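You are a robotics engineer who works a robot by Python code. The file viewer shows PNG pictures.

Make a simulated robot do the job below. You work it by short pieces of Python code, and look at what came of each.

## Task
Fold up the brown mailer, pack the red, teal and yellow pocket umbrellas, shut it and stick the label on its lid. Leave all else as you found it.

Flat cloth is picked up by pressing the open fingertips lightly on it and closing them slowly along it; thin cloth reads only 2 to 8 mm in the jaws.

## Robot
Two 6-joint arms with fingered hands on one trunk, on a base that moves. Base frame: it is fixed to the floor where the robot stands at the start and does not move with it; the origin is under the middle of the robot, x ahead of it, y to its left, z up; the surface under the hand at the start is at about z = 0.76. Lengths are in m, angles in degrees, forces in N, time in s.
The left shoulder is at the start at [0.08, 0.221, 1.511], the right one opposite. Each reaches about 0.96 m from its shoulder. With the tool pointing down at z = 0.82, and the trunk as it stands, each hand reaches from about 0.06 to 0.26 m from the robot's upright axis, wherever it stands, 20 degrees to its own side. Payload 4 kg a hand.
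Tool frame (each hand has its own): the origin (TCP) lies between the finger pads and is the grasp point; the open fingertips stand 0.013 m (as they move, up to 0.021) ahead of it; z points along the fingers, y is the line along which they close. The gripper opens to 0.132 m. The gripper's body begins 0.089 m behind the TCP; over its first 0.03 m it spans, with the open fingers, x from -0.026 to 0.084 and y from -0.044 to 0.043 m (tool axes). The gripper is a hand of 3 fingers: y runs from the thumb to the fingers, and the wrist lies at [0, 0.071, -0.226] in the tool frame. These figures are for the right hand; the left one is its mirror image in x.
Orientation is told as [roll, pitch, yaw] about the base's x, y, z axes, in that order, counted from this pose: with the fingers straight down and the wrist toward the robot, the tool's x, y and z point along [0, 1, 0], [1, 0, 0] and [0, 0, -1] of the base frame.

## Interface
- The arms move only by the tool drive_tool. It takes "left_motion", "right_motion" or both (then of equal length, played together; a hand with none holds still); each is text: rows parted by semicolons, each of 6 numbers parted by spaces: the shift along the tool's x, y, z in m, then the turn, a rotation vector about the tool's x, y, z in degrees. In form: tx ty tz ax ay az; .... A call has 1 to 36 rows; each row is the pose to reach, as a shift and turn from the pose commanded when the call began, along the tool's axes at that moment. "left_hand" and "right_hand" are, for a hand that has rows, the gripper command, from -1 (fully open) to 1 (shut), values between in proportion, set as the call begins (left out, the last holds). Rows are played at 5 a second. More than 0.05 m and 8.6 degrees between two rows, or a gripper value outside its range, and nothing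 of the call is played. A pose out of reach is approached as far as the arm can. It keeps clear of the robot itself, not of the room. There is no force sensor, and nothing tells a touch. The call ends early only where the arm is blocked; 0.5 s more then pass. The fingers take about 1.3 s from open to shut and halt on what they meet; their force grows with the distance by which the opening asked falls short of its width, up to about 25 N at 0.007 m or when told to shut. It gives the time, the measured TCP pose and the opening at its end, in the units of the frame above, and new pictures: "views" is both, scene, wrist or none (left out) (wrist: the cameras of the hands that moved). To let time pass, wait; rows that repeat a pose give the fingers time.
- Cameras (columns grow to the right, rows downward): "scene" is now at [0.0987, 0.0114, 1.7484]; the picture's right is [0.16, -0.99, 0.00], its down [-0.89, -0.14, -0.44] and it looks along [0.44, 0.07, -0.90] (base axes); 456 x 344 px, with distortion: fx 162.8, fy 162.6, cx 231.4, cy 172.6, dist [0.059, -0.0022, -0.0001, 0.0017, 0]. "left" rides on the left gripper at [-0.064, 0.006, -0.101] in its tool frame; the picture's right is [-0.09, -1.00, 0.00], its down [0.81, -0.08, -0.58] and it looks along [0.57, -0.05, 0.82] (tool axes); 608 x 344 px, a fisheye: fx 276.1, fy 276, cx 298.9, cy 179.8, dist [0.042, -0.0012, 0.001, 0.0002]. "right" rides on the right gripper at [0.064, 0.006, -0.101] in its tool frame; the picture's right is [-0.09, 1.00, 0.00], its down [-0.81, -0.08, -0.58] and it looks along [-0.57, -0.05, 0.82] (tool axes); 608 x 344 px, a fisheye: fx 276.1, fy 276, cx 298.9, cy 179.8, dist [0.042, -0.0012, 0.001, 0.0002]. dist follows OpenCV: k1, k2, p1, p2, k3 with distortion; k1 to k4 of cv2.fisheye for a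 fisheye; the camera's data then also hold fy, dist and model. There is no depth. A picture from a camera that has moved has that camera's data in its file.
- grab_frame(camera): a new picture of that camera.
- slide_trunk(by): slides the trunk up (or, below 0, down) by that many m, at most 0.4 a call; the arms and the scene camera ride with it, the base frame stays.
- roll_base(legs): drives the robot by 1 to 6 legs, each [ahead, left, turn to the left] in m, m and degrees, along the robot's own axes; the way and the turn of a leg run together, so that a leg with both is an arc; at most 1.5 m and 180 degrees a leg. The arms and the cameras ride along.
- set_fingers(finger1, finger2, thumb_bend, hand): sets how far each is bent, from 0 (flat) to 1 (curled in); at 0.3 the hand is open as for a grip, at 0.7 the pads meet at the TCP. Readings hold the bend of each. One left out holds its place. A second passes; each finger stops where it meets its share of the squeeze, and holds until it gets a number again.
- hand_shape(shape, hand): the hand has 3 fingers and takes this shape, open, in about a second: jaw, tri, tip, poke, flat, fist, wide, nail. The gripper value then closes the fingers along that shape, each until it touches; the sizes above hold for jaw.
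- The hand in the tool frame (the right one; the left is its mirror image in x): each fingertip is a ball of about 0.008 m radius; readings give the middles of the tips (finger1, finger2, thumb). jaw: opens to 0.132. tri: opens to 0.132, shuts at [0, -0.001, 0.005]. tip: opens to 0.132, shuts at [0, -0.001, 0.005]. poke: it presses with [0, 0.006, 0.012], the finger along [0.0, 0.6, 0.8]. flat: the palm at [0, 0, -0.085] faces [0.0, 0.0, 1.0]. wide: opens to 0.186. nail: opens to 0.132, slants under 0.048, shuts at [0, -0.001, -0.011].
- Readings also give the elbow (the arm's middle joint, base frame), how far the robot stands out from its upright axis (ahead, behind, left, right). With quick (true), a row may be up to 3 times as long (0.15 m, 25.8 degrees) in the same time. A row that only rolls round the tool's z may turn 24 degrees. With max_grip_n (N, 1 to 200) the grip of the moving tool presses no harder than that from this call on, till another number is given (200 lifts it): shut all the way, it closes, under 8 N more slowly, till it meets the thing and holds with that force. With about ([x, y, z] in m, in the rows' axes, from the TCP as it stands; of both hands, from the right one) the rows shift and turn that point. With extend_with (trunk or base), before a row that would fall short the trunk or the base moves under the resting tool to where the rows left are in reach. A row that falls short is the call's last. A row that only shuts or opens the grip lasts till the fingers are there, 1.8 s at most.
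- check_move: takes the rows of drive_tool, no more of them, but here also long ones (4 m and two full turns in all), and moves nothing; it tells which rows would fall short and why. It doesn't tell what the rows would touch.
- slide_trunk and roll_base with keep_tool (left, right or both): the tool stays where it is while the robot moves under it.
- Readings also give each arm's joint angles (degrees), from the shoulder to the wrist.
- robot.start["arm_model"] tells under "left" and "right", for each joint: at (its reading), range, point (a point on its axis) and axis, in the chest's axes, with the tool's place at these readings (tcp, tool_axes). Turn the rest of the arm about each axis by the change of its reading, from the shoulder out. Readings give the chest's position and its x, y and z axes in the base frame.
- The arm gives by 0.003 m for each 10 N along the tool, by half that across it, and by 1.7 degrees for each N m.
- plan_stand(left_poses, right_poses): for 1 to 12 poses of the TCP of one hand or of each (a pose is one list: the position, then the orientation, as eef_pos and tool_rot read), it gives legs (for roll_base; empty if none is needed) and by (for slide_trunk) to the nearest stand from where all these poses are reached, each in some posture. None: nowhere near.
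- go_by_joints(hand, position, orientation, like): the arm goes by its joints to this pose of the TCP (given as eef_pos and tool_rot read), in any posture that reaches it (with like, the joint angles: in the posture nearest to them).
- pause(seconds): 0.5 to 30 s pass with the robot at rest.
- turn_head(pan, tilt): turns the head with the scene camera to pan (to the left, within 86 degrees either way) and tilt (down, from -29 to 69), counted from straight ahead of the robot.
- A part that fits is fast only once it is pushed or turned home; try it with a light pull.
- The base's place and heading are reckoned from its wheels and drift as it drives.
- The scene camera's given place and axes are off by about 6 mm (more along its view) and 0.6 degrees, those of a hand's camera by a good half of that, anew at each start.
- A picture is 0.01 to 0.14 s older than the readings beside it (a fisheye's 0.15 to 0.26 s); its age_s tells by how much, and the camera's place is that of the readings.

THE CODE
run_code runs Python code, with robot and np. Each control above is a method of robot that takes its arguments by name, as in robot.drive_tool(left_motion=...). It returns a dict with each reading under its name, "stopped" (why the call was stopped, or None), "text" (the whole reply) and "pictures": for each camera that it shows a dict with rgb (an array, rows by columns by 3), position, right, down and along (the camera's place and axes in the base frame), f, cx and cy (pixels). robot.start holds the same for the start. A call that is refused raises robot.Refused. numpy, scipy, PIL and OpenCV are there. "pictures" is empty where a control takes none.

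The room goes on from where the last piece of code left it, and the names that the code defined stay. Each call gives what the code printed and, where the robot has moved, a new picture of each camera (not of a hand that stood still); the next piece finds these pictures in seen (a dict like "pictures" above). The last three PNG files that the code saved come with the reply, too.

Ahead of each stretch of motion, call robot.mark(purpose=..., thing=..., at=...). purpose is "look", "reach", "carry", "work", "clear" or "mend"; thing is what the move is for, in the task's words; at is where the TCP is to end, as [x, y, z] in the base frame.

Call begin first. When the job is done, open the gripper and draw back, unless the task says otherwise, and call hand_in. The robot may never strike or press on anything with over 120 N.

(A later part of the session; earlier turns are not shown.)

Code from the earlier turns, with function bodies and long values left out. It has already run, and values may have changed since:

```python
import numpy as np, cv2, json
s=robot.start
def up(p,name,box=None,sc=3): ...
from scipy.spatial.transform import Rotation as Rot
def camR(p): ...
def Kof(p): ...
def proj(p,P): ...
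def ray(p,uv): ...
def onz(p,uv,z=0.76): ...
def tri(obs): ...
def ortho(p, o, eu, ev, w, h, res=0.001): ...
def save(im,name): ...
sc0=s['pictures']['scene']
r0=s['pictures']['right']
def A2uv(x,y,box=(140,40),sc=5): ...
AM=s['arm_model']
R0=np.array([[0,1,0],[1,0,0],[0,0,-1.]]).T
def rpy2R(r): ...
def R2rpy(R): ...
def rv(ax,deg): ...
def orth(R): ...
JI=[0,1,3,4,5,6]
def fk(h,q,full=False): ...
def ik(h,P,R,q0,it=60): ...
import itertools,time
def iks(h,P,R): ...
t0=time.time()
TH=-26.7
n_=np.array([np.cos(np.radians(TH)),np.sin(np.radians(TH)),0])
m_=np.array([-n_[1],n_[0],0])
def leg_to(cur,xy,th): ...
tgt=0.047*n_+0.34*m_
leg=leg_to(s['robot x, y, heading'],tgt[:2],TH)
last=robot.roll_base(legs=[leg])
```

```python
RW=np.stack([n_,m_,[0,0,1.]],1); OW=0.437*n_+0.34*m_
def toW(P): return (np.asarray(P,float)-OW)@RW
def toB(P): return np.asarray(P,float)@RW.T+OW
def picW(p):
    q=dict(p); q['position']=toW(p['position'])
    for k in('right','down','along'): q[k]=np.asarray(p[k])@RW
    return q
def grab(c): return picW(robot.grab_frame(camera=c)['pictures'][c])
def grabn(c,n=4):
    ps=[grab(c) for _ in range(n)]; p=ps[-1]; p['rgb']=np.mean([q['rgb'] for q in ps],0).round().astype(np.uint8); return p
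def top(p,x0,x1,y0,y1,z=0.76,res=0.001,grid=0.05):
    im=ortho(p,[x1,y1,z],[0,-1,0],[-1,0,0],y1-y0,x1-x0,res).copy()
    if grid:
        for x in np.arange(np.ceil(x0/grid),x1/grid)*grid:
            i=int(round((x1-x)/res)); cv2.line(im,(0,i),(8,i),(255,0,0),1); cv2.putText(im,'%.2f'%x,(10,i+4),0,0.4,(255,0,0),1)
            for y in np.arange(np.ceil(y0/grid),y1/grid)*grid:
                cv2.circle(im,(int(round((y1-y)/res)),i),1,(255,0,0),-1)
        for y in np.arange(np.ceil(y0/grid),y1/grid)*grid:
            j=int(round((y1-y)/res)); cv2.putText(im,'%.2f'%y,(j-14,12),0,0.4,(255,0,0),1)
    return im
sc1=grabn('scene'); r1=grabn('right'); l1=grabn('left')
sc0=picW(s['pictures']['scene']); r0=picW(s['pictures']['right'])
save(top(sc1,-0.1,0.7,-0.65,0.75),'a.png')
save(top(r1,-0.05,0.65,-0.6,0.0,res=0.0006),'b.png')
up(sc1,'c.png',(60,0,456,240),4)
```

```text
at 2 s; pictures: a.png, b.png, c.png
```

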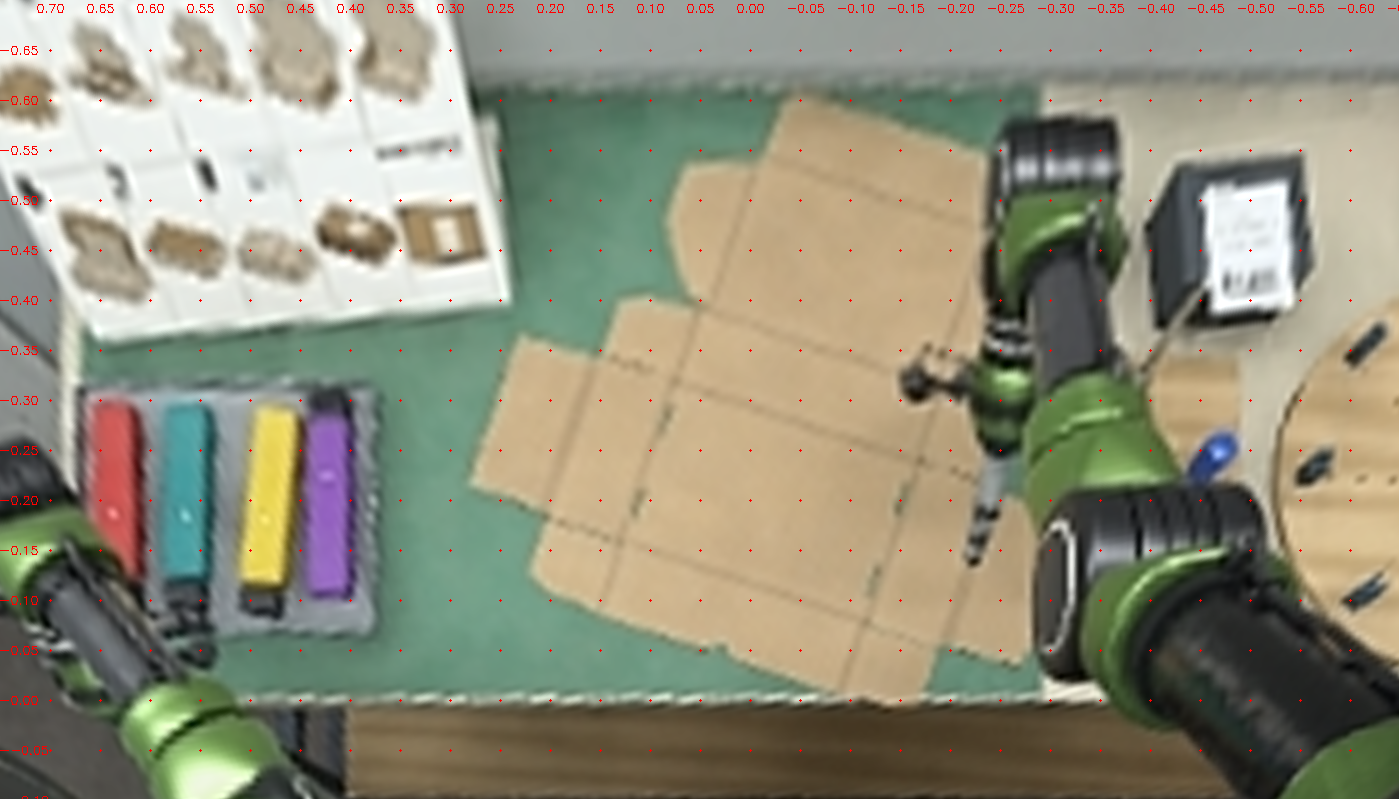

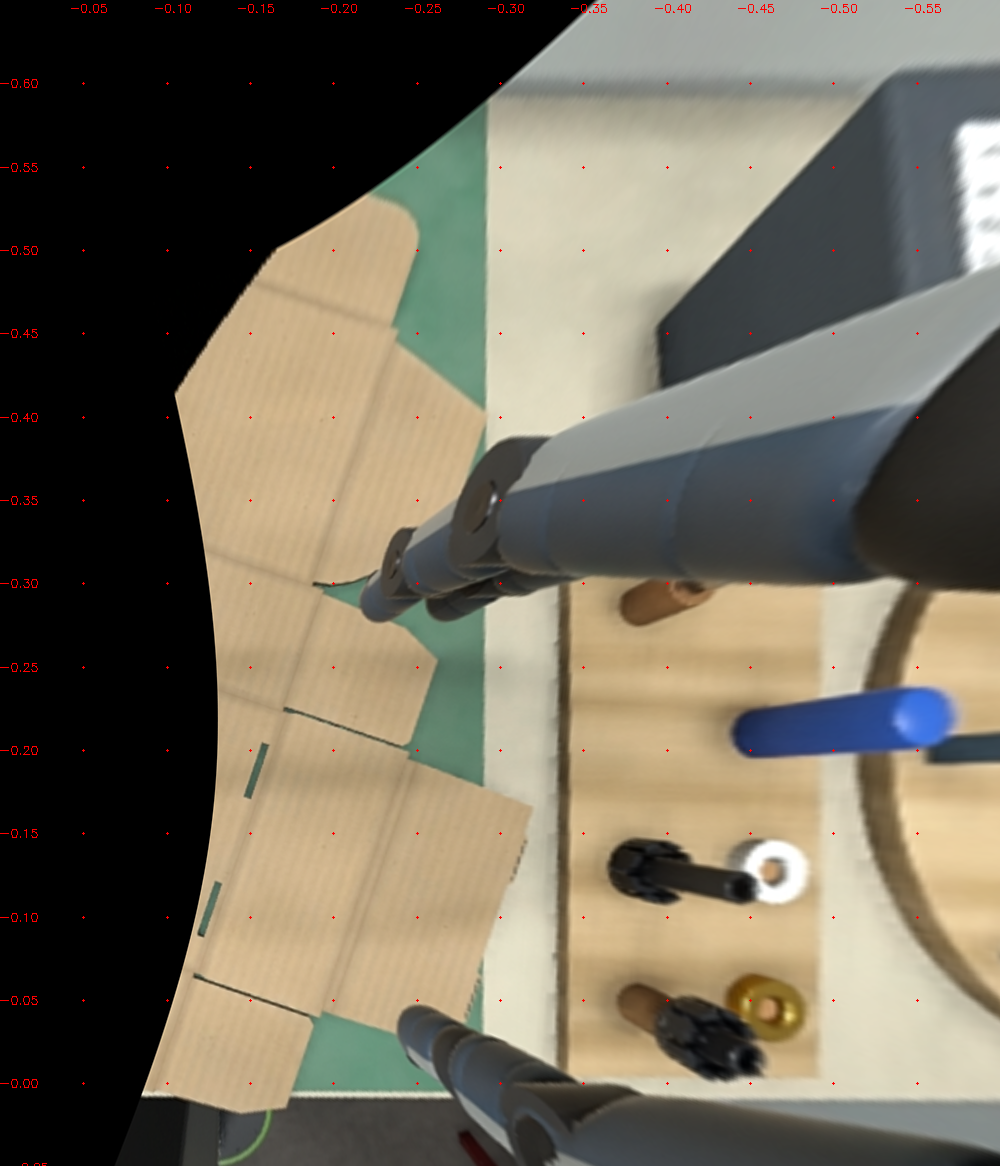

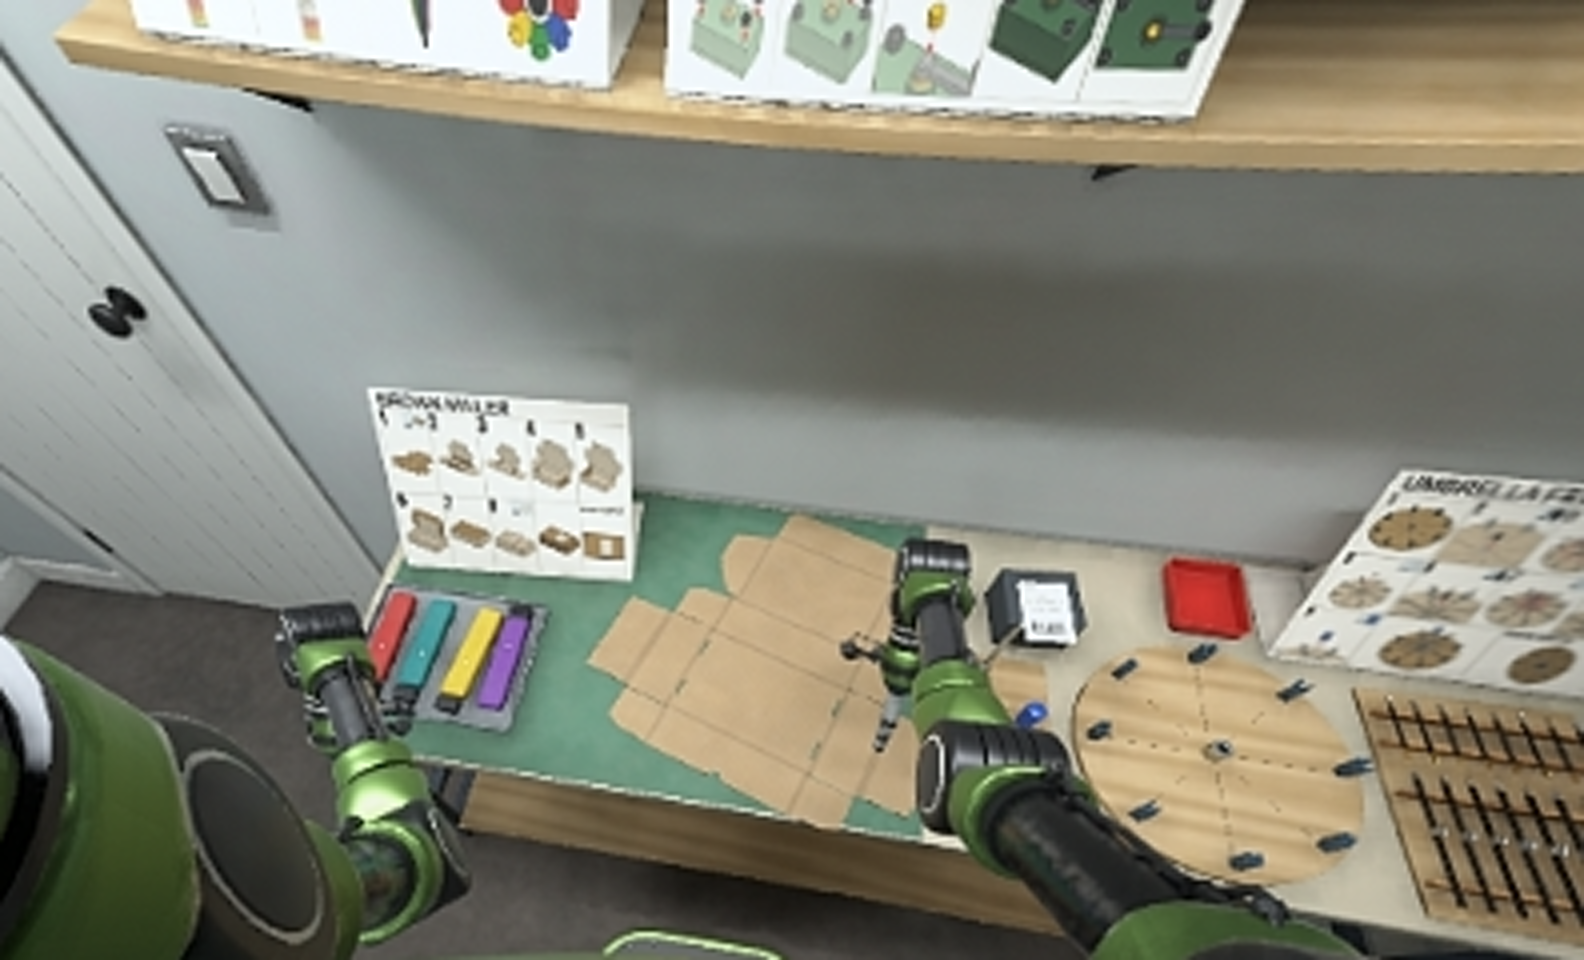

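```python
from scipy.spatial.transform import Slerp
def meas(h,r=None):
    r=r or last
    return toW(r[h+'_eef_pos']), RW.T@rpy2R(r[h+'_tool_rot'])
cmd={h:meas(h) for h in('left','right')}
def chest(r=None):
    r=r or last
    return toW(r['chest position']), RW.T@orth(np.array(r['chest axes']))
print(chest(), cmd)
def prof(p,h,xs,r=None,res=0.0003):
    P,R=meas(h,r)
    im=ortho(p,P+R@np.array([xs,-0.12,-0.11]),R[:,1],R[:,2],0.24,0.15,res).copy()
    for y in np.arange(-0.12,0.121,0.01):
        for z in np.arange(-0.11,0.041,0.01):
            cv2.circle(im,(int(round((y+0.12)/res)),int(round((z+0.11)/res))),3 if (round(y*100)%5==0 and round(z*100)%5==0) else 1,(255,0,0),-1)
    return im
save(np.vstack([prof(r1,'right',0.0),prof(r1,'right',0.012)]),'a.png')
up(sc1,'b.png',(255,125,335,215),12)
```

```text
(array([-0.3878528 ,  0.00250344,  1.5117    ]), array([[ 6.06396062e-01, -7.95160541e-01, -1.87870141e-03],
       [ 7.95162131e-01,  6.06396862e-01,  1.74768624e-04],
       [ 1.00026952e-03, -1.59985122e-03,  9.99998220e-01]])) {'left': (array([-0.04210614,  0.51309797,  0.8573    ]), array([[-1.04717682e-02,  9.99945169e-01, -1.82767019e-05],
       [ 9.99943646e-01,  1.04717841e-02,  1.74523267e-03],
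       [ 1.74532837e-03,  0.00000000e+00, -9.99998477e-01]])), 'right': (array([ 0.16824498, -0.20047452,  0.8578    ]), array([[-0.01222003,  0.99992385, -0.00172387],
       [ 0.99992381,  0.01221698, -0.00176652],
       [-0.00174533, -0.00174533, -0.99999695]]))}
at 2 s; pictures: a.png, b.png
```

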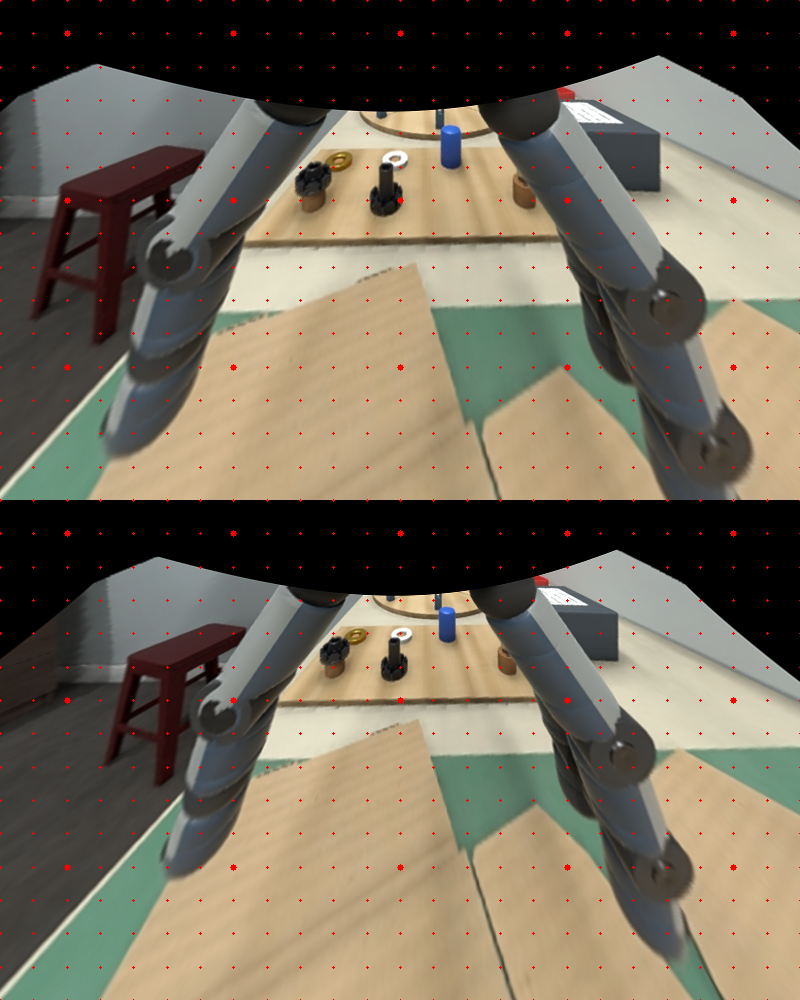

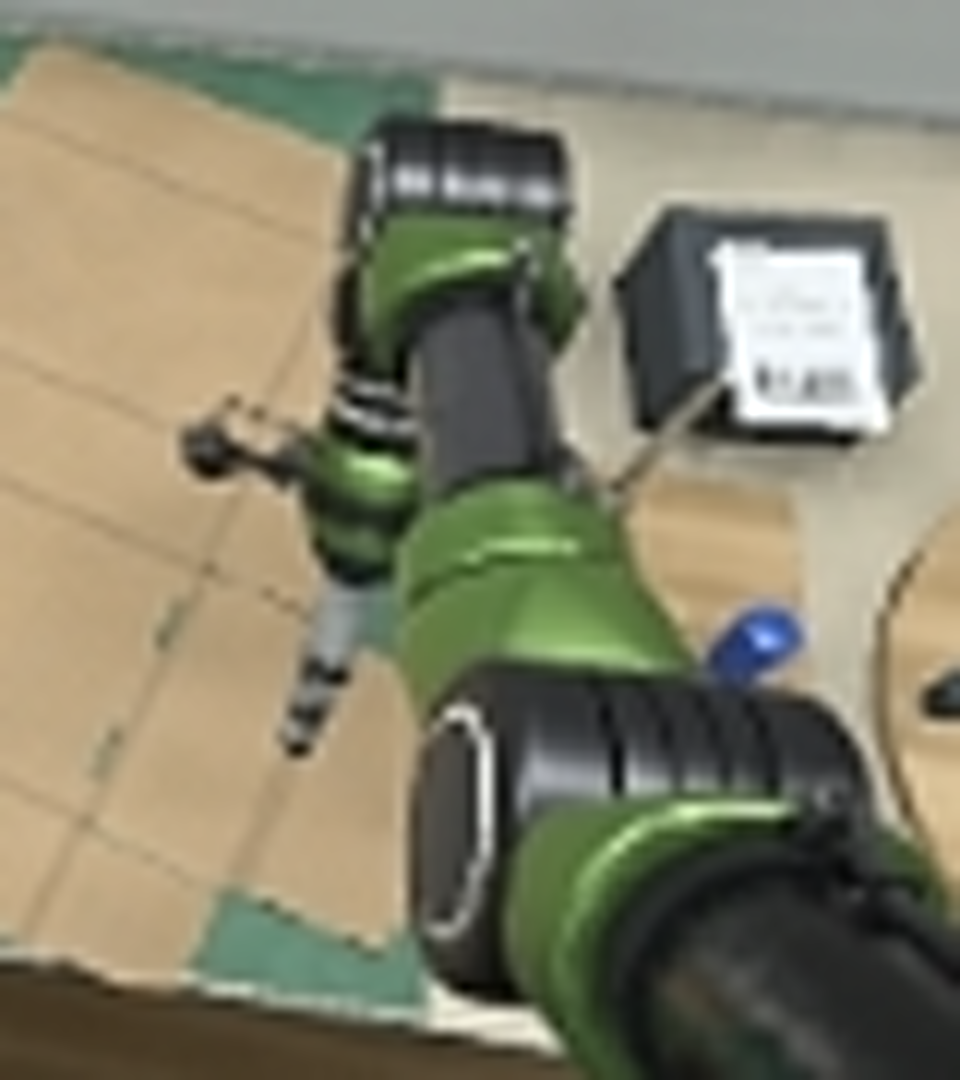

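```python
def chest(r=None):
    r=r or last
    return toW(r['chest position']), RW.T@orth(np.array(r['chest axes']).T)
def qnow(h): return np.array(last[h+'_joint angles'],float)
def fkW(h,q,full=False,dz=0):
    c,Rc=chest(); c=c+[0,0,dz]; o=fk(h,q,True)
    return (c+Rc@o[0],Rc@o[1],c+o[2]@Rc.T) if full else (c+Rc@o[0],Rc@o[1])
def ikW(h,P,R,q0=None,dz=0):
    c,Rc=chest(); c=c+[0,0,dz]
    return ik(h,Rc.T@(np.asarray(P)-c),Rc.T@R,qnow(h) if q0 is None else q0)
def iksW(h,P,R,dz=0):
    c,Rc=chest(); c=c+[0,0,dz]
    return iks(h,Rc.T@(np.asarray(P)-c),Rc.T@R)
def ori(yaw,fwd=0,left=0):
    # tool down, turned by yaw; then fingers tilted toward +X by fwd and toward +Y by left
    t=np.array([left,-fwd,0.]); return Rot.from_rotvec(np.radians(t)).as_matrix()@rv([0,0,1],yaw)@R0
def ang(Ra,Rb): return np.degrees(np.linalg.norm(Rot.from_matrix(Ra.T@Rb).as_rotvec()))
def interp(a,b,t):
    return a[0]+(np.asarray(b[0])-a[0])*t, a[1]@Rot.from_rotvec(t*Rot.from_matrix(a[1].T@b[1]).as_rotvec()).as_matrix()
def seg(a,b,v=0.04,w=8.0,n=None):
    b=(np.asarray(b[0],float),b[1]); a=(np.asarray(a[0],float),a[1])
    if n is None: n=max(1,int(np.ceil(max(np.linalg.norm(b[0]-a[0])/v,ang(a[1],b[1])/w)-1e-6)))
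    return [interp(a,b,(i+1)/n) for i in range(n)]
def path(h,wps,v=0.04,w=8.0,start=None):
    out=[]; a=start or cmd[h]
    for b in wps:
        vv=b[2] if len(b)>2 else v
        out+=seg(a,b,vv,w); a=out[-1]
    return out
def jpath(h,q1,n=None,end=None):
    q0=qnow(h); q1=np.array(q1,float)
    P0,Ra=fkW(h,q0); e0=cmd[h][0]-P0; dR0=Rot.from_matrix(cmd[h][1]@Ra.T).as_rotvec()
    for nn in ([n] if n else range(3,60)):
        out=[]
        for i in range(nn):
            t=(i+1)/nn; P,R=fkW(h,q0+(q1-q0)*t); out.append((P+e0*(1-t),Rot.from_rotvec(dR0*(1-t)).as_matrix()@R))
        pr=[cmd[h]]+out
        if all(np.linalg.norm(a[0]-b[0])<0.047 and ang(a[1],b[1])<8.3 for a,b in zip(pr,out)): break
    return out
def rows(h,ps):
    P0,Rr=cmd[h]
    return '; '.join(' '.join('%.5f'%x for x in np.r_[Rr.T@(P-P0),np.degrees(Rot.from_matrix(Rr.T@R).as_rotvec())]) for P,R in ps)
def chk(h,ps,verbose=True,q0=None,dz=0):
    q=qnow(h) if q0 is None else q0; Q=[];E=[]
    for P,R in ps:
        q,e=ikW(h,P,R,q,dz); Q.append(q[JI]); E.append(e)
    Q=np.array(Q)
    if verbose: print(h,len(ps),'rows; ik err %.4f'%max(E),'min',Q.min(0).round(),'max',Q.max(0).round(),'end',Q[-1].round(),'maxstep',np.abs(np.diff(np.r_[[(qnow(h) if q0 is None else q0)[JI]],Q],axis=0)).max().round())
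    return max(E)<0.002
def fmt(h,r=None):
    r=r or last; P,R=meas(h,r)
    return '%s P=%s dP=%s dR=%.1f gap=%.4f bend=%s q=%s'%(h,P.round(4),((P-cmd[h][0])*1000).round(1),ang(R,cmd[h][1]),r[h+'_finger_gap'],r[h+'_bend'],np.array(r[h+'_joint angles'])[JI].round())
def drive(left=None,right=None,lh=None,rh=None,check=True,**kw):
    global last
    ps={h:list(p) for h,p in(('left',left),('right',right)) if p}
    n=max(len(p) for p in ps.values())
    for h in ps:
        ps[h]+=[ps[h][-1]]*(n-len(ps[h]))
        if check and not chk(h,ps[h],False): chk(h,ps[h]); raise RuntimeError('ik fails '+h)
    for i in range(0,n,36):
        a={h+'_motion':rows(h,ps[h][i:i+36]) for h in ps}
        if i==0:
            if lh is not None: a['left_hand']=lh
            if rh is not None: a['right_hand']=rh
        last=robot.drive_tool(**a,**kw)
        for h in ps: cmd[h]=ps[h][i:i+36][-1]
        if last['stopped']:
            print('STOPPED',last['stopped']); print(last['text']); break
    for h in ps: print(fmt(h))
    return last
def mark(p,t,at): robot.mark(purpose=p,thing=t,at=[round(float(x),3) for x in toB(at)])
def tips(h,r=None):
    r=r or last; P,R=meas(h,r); return P+np.array(r[h+'_fingertips'])@R.T
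for h in('left','right'): print(fkW(h,qnow(h))[0].round(4),cmd[h][0].round(4),ang(fkW(h,qnow(h))[1],cmd[h][1]))
DZ=-0.10
Lp=(np.array([0.26,0.42,0.93-DZ]),ori(-88,38,0)); Rp=(np.array([0.17,-0.06,0.90-DZ]),ori(150,0,0))
print(iksW('left',*Lp),iksW('right',*Rp))
```

```text
[-0.0436  0.5119  0.8595] [-0.0421  0.5131  0.8573] 0.1353867101319764
[ 0.168  -0.2007  0.8609] [ 0.1682 -0.2005  0.8578] 0.3212981050053083
[array([ 15.28895273,  12.02650011,   0.        ,  93.54497604,
       -32.85553961, -64.89623963, -86.81163243]), array([ 15.28030548,  12.03344944,   0.        ,  93.49808823,
       147.12053099,  64.87548691,  93.22170678])] [array([ -24.10977608,   13.24640329,    0.        ,   94.76259334,
        -31.98373159,  -83.46198694, -128.55590742]), array([-24.11404078,  13.23923171,   0.        ,  94.75598452,
       148.00541405,  83.44230306,  51.46037471])]
at 2 s; pictures: none, as the robot has not moved
```

```python
qL=iksW('left',*Lp)[0]; qR=iksW('right',*Rp)[0]
pr=jpath('right',qR); pl=jpath('left',qL,len(pr))
for h,ps in(('left',pl),('right',pr)):
    print(h,len(ps))
    for P,R in ps[::2]: print(P.round(3),'thumb',(P+R@[0,-0.084,0.005]).round(3),'fing',(P+R@[0,0.084,0.005]).round(3))
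    chk(h,ps)
print(robot.check_move(left_motion=rows('left',pl),right_motion=rows('right',pr))['text'])
```

```text
left 20
[-0.026  0.515  0.861] thumb [-0.109  0.52   0.853] fing [0.058 0.51  0.859]
[0.008 0.517 0.87 ] thumb [-0.073  0.534  0.856] fing [0.09  0.5   0.875]
[0.041 0.515 0.882] thumb [-0.035  0.545  0.863] fing [0.12  0.486 0.891]
[0.075 0.511 0.895] thumb [0.005 0.553 0.873] fing [0.147 0.471 0.908]
[0.107 0.504 0.911] thumb [0.046 0.557 0.887] fing [0.172 0.453 0.926]
[0.139 0.495 0.929] thumb [0.087 0.557 0.905] fing [0.194 0.433 0.944]
[0.169 0.482 0.949] thumb [0.128 0.552 0.926] fing [0.214 0.413 0.963]
[0.197 0.467 0.97 ] thumb [0.168 0.544 0.95 ] fing [0.231 0.391 0.981]
[0.224 0.45  0.993] thumb [0.207 0.531 0.978] fing [0.246 0.369 1.   ]
[0.249 0.431 1.017] thumb [0.244 0.514 1.008] fing [0.259 0.347 1.019]
left 20 rows; ik err 0.0000 min [  15.   11.   74.  -33. -112.  -87.] max [ 38.  12.  94. -27. -65. -47.] end [ 15.  12.  94. -33. -65. -87.] maxstep 3.0
right 20
[ 0.179 -0.187  0.86 ] thumb [ 0.096 -0.197  0.851] fing [ 0.262 -0.176  0.86 ]
[ 0.195 -0.159  0.868] thumb [ 0.118 -0.188  0.849] fing [ 0.273 -0.129  0.878]
[ 0.205 -0.132  0.88 ] thumb [ 0.14  -0.177  0.852] fing [ 0.272 -0.084  0.897]
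[ 0.208 -0.107  0.893] thumb [ 0.159 -0.166  0.859] fing [ 0.259 -0.044  0.917]
[ 0.206 -0.086  0.907] thumb [ 0.177 -0.155  0.87 ] fing [ 0.237 -0.012  0.934]
[ 0.2   -0.069  0.921] thumb [ 0.193 -0.144  0.885] fing [0.209 0.01  0.949]
[ 0.192 -0.058  0.936] thumb [ 0.207 -0.134  0.903] fing [0.178 0.021 0.96 ]
[ 0.184 -0.053  0.952] thumb [ 0.219 -0.124  0.925] fing [0.149 0.022 0.97 ]
[ 0.177 -0.052  0.969] thumb [ 0.23  -0.115  0.95 ] fing [0.123 0.012 0.978]
[ 0.172 -0.057  0.989] thumb [ 0.239 -0.106  0.979] fing [ 0.104 -0.006  0.988]
right 20 rows; ik err 0.0000 min [ -24.   13.   45.  -32. -113. -129.] max [ -2.  31.  95.  -1. -83.  -5.] end [ -24.   13.   95.  -32.  -83. -129.] maxstep 6.0
every row is in reach
left fingertips at the last pose, as now bent (base frame): [[0.928, 0.302, 1.021], [0.945, 0.294, 1.036], [0.999, 0.433, 1.025]]
right fingertips at the last pose, as now bent (base frame): [[0.619, 0.033, 0.996], [0.639, 0.046, 0.996], [0.71, -0.085, 0.997]]
at 2 s; pictures: scene
```

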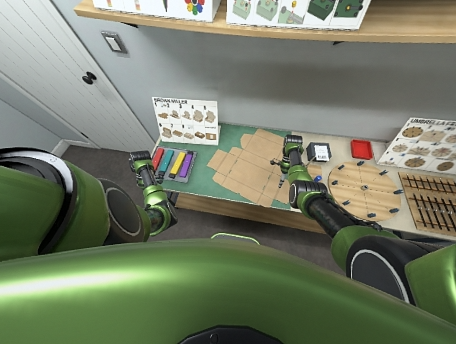

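```python
def trunk(by,**kw):
    global last
    before={h:meas(h)[0] for h in cmd}
    last=robot.slide_trunk(by=by,**kw)
    for h in cmd:
        if kw.get('keep_tool') not in (h,'both'): cmd[h]=meas(h)
        print(fmt(h))
    print('chest',chest()[0].round(3),last['stopped'])
mark('reach','brown mailer',Rp[0]+[0,0,DZ])
drive(pl,pr)
trunk(DZ)
sc2=grabn('scene'); r2=grabn('right'); l2=grabn('left')
up(l2,'a.png',None,3); up(r2,'b.png',None,3)
```

```text
left P=[0.2626 0.4232 1.032 ] dP=[2.6 3.2 2. ] dR=0.1 gap=0.1318 bend=[0.3, 0.3, 0.3] q=[ 15.  12.  94. -33. -65. -87.]
right P=[ 0.1706 -0.0589  1.0018] dP=[0.6 1.1 1.8] dR=0.2 gap=0.1321 bend=[0.3, 0.3, 0.3] q=[ -24.   13.   96.  -32.  -84. -129.]
left P=[0.2626 0.4219 0.932 ] dP=[0. 0. 0.] dR=0.0 gap=0.1318 bend=[0.3, 0.3, 0.3] q=[ 15.  12.  94. -33. -65. -87.]
right P=[ 0.17   -0.0583  0.9023] dP=[0. 0. 0.] dR=0.0 gap=0.1321 bend=[0.3, 0.3, 0.3] q=[ -24.   13.   96.  -32.  -84. -129.]
chest [-0.386  0.006  1.414] None
at 10 s; pictures: scene, right, left, a.png, b.png
```

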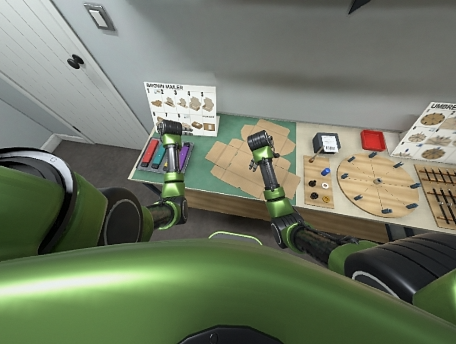

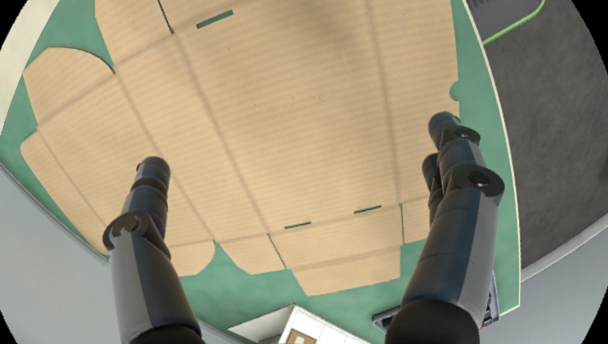

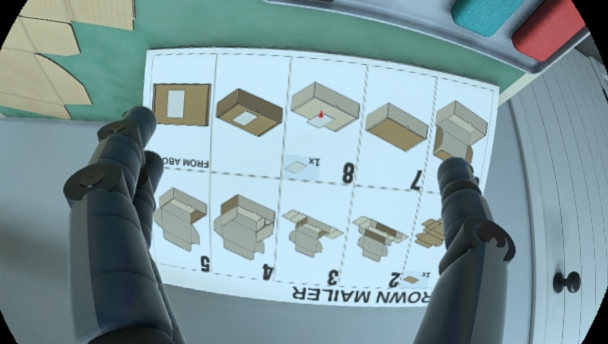

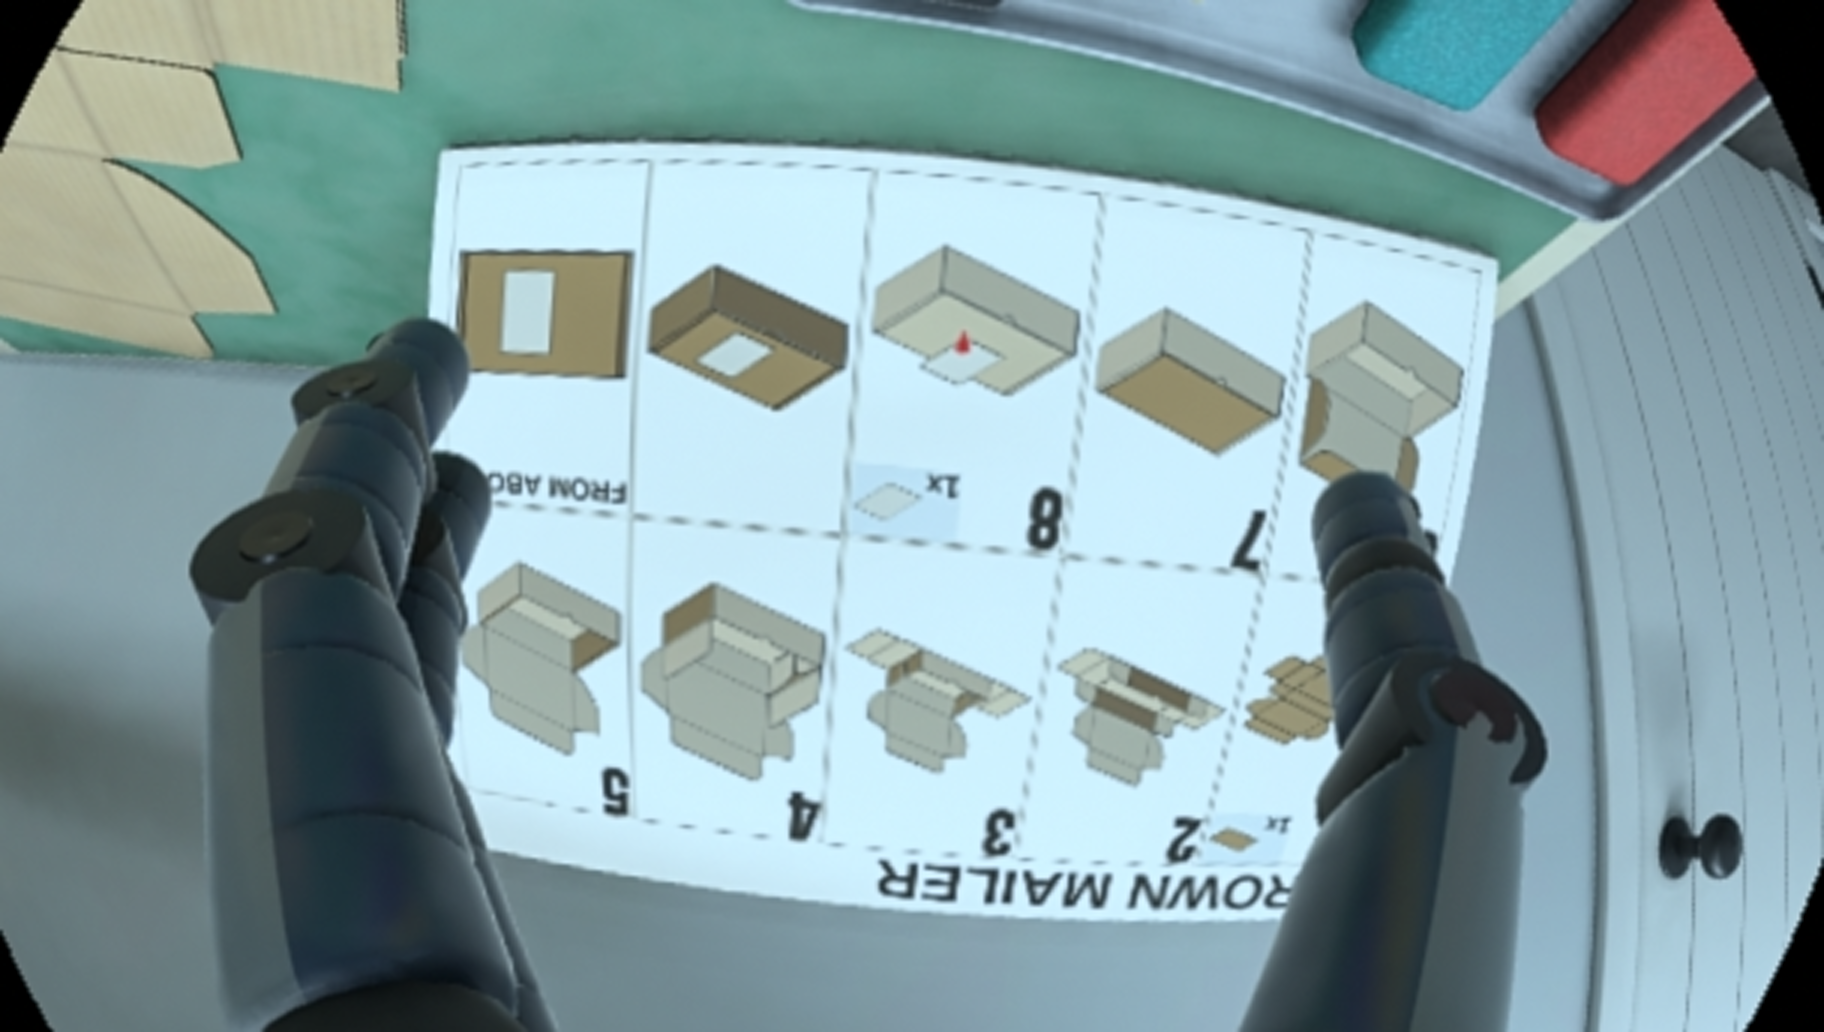

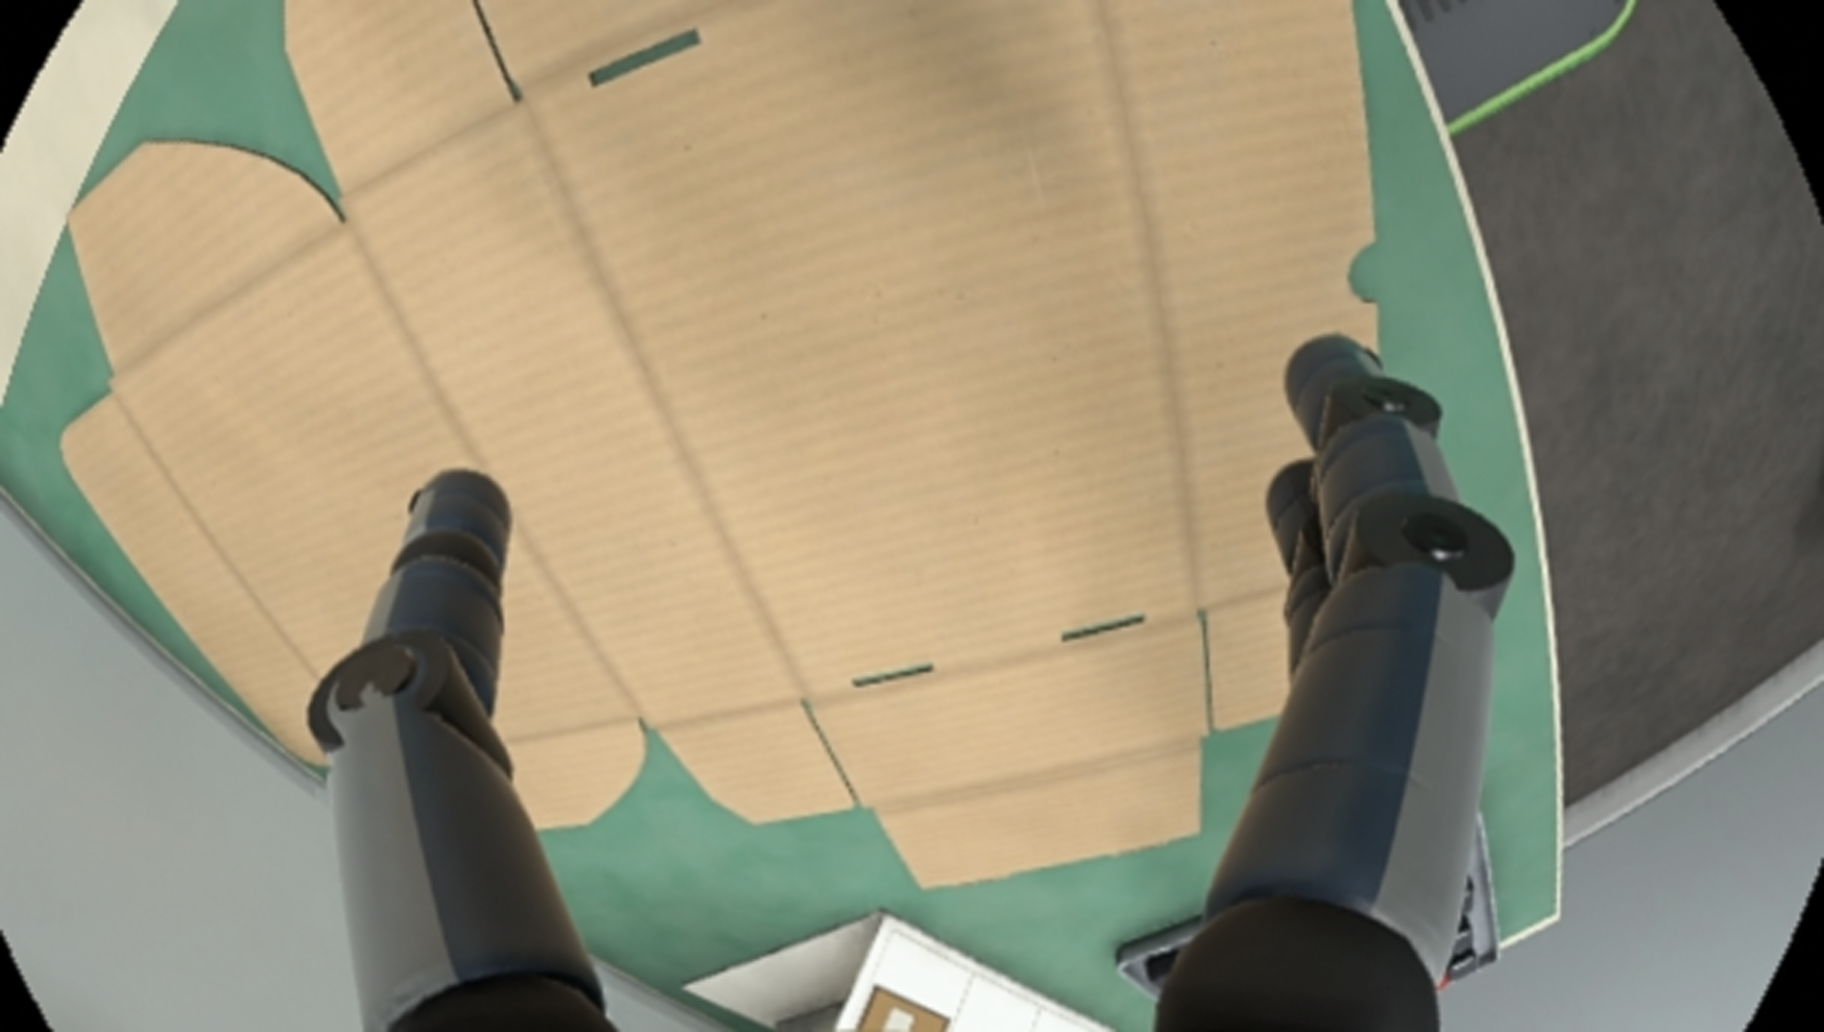

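```python
def view(p,target,fov=60,size=(1400,1000),upv=(0,0,1)):
    a=np.asarray(target,float)-p['position']; a/=np.linalg.norm(a)
    r=np.cross(a,upv); r/=np.linalg.norm(r); d=np.cross(a,r); f=size[0]/2/np.tan(np.radians(fov/2))
    j,i=np.meshgrid(np.arange(size[0]),np.arange(size[1]))
    P=p['position']+a+((j-size[0]/2)/f)[...,None]*r+((i-size[1]/2)/f)[...,None]*d
    uv=proj(p,P).astype(np.float32)
    q=dict(position=p['position'],right=r,down=d,along=a,f=f,fy=f,cx=size[0]/2,cy=size[1]/2,dist=np.zeros(5),model='radial')
    q['rgb']=cv2.remap(p['rgb'],uv[...,0],uv[...,1],cv2.INTER_CUBIC); return q
v=view(l2,[0.41,0.45,0.88],85,(1700,1100)); save(v['rgb'],'a.png')
save(top(r2,-0.05,0.65,-0.36,0.34,z=0.7615,res=0.0005),'b.png')
up(sc2,'c.png',(130,80,400,230),5)
```

```text
at 10 s; pictures: a.png, b.png, c.png
```

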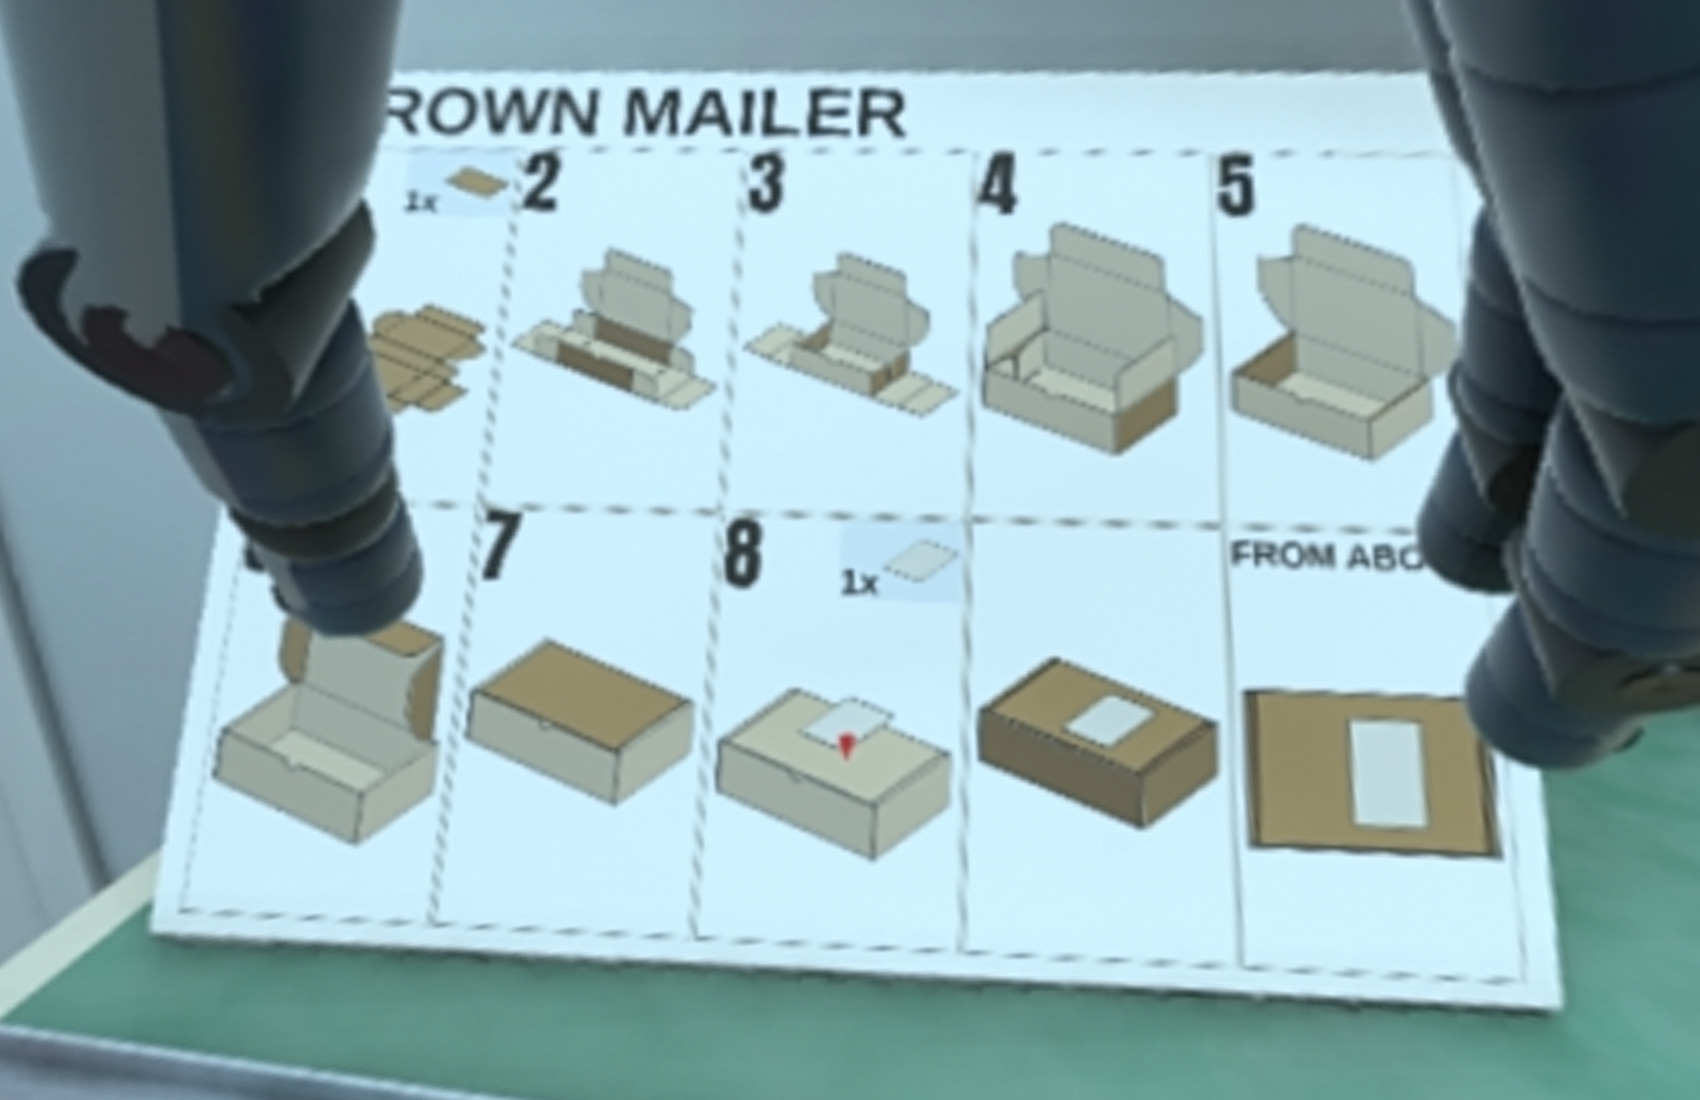

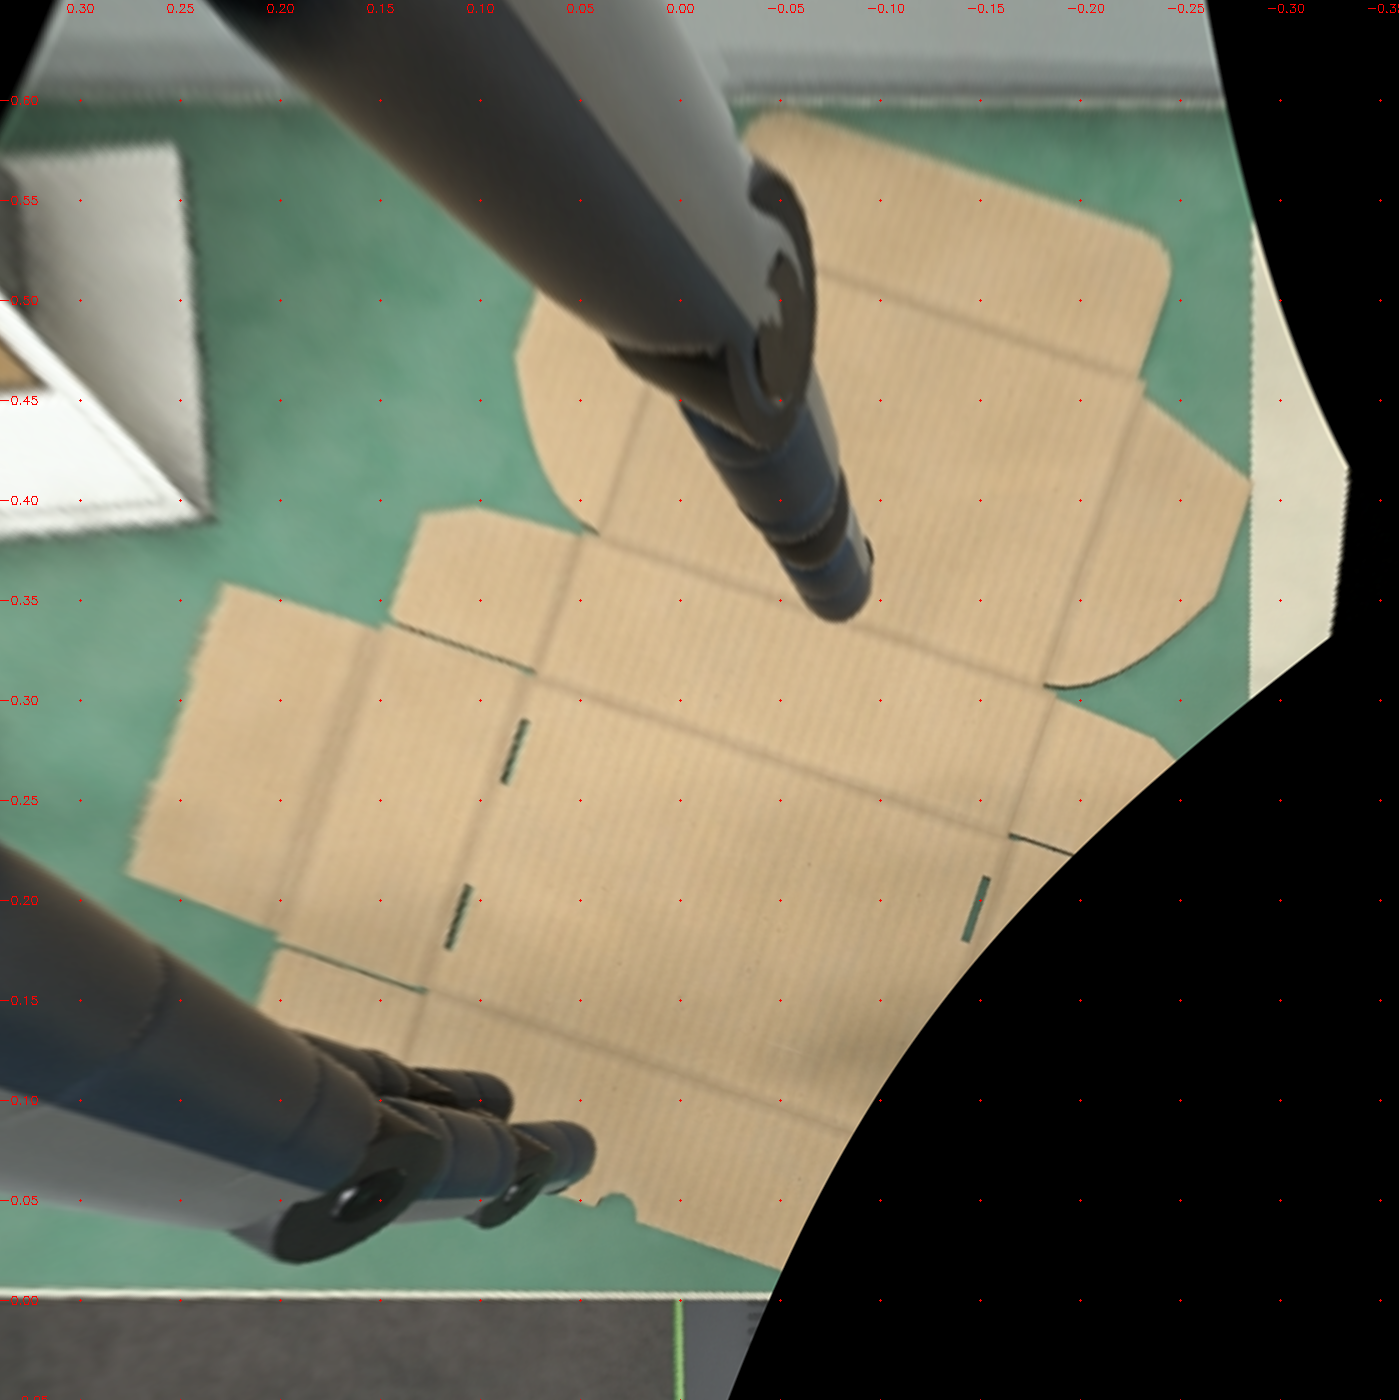

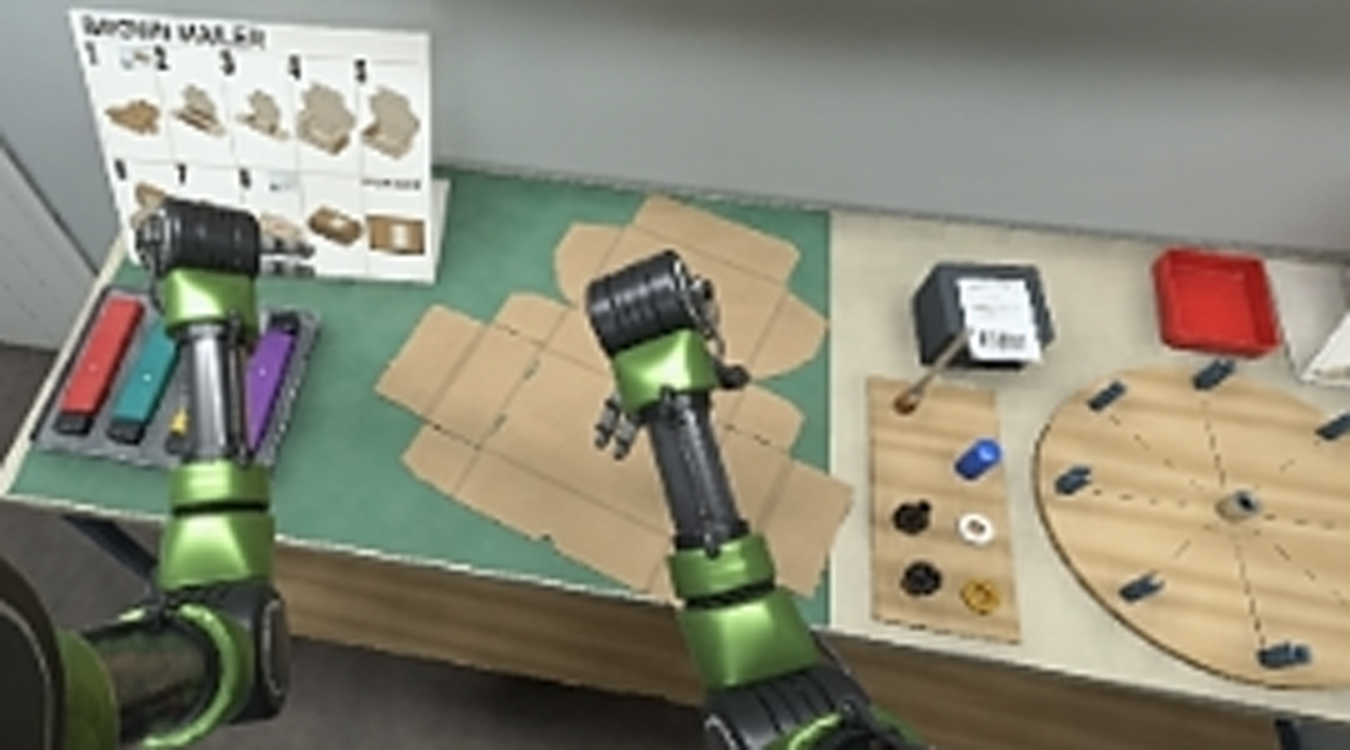

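```python
def tag(p,h):
    p['hand']=h; p['pose']=meas(h); p['tips']=np.array(last[h+'_fingertips']); return p
tag(r2,'right'); tag(l2,'left')
r1['hand']='right'; r1['pose']=(np.array([ 0.16824498, -0.20047452,  0.8578]),RW.T@rpy2R([-0.1,0.1,-26.0]))
l1['hand']='left'; l1['pose']=(np.array([-0.04210614,  0.51309797,  0.8573]),RW.T@rpy2R([0.1,0.0,-26.1]))
for p in (r1,r2,l1,l2):
    P,R=p['pose']; print(((p['position']-P)@R).round(4),(p['along']@R).round(4),(p['right']@R).round(4))
def overlay_tips(p,name,sc=4):
    im=cv2.resize(p['rgb'],None,fx=sc,fy=sc,interpolation=cv2.INTER_CUBIC); P,R=p['pose']
    for t in p['tips']:
        C=P+R@t; v=C-p['position']; v/=np.linalg.norm(v); a=np.cross(v,[0.3,0.5,0.7]); a/=np.linalg.norm(a); b=np.cross(v,a)
        th=np.linspace(0,2*np.pi,40); uv=proj(p,C+0.008*(np.cos(th)[:,None]*a+np.sin(th)[:,None]*b))
        cv2.polylines(im,[((uv+.5)*sc-.5).round().astype(np.int32)],True,(255,0,0),1)
        print(proj(p,C).round(1))
    return im
a=overlay_tips(r2,''); b=overlay_tips(l2,'')
save(np.vstack([np.hstack([a[380:820,450:850],a[380:820,1600:2000]]),np.hstack([b[380:820,400:800],b[380:820,1600:2000]])]),'a.png')
```

```text
[ 0.0656  0.009  -0.1027] [-0.5715 -0.0525  0.8189] [-9.240e-02  9.958e-01 -7.000e-04]
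[ 0.0631  0.0046 -0.1035] [-0.5716 -0.0516  0.8189] [-0.093   0.9957 -0.0021]
[-0.0654  0.0077 -0.0994] [ 0.5725 -0.0528  0.8183] [-9.300e-02 -9.956e-01  9.000e-04]
[-0.0647  0.0062 -0.0999] [ 0.572  -0.0546  0.8184] [-0.0936 -0.9956 -0.001 ]
[456.1 122.6]
[447.6 165.5]
[152.9 170.9]
[139.6 131. ]
[149.6 173.9]
[447.7 179.3]
at 10 s; pictures: a.png
```

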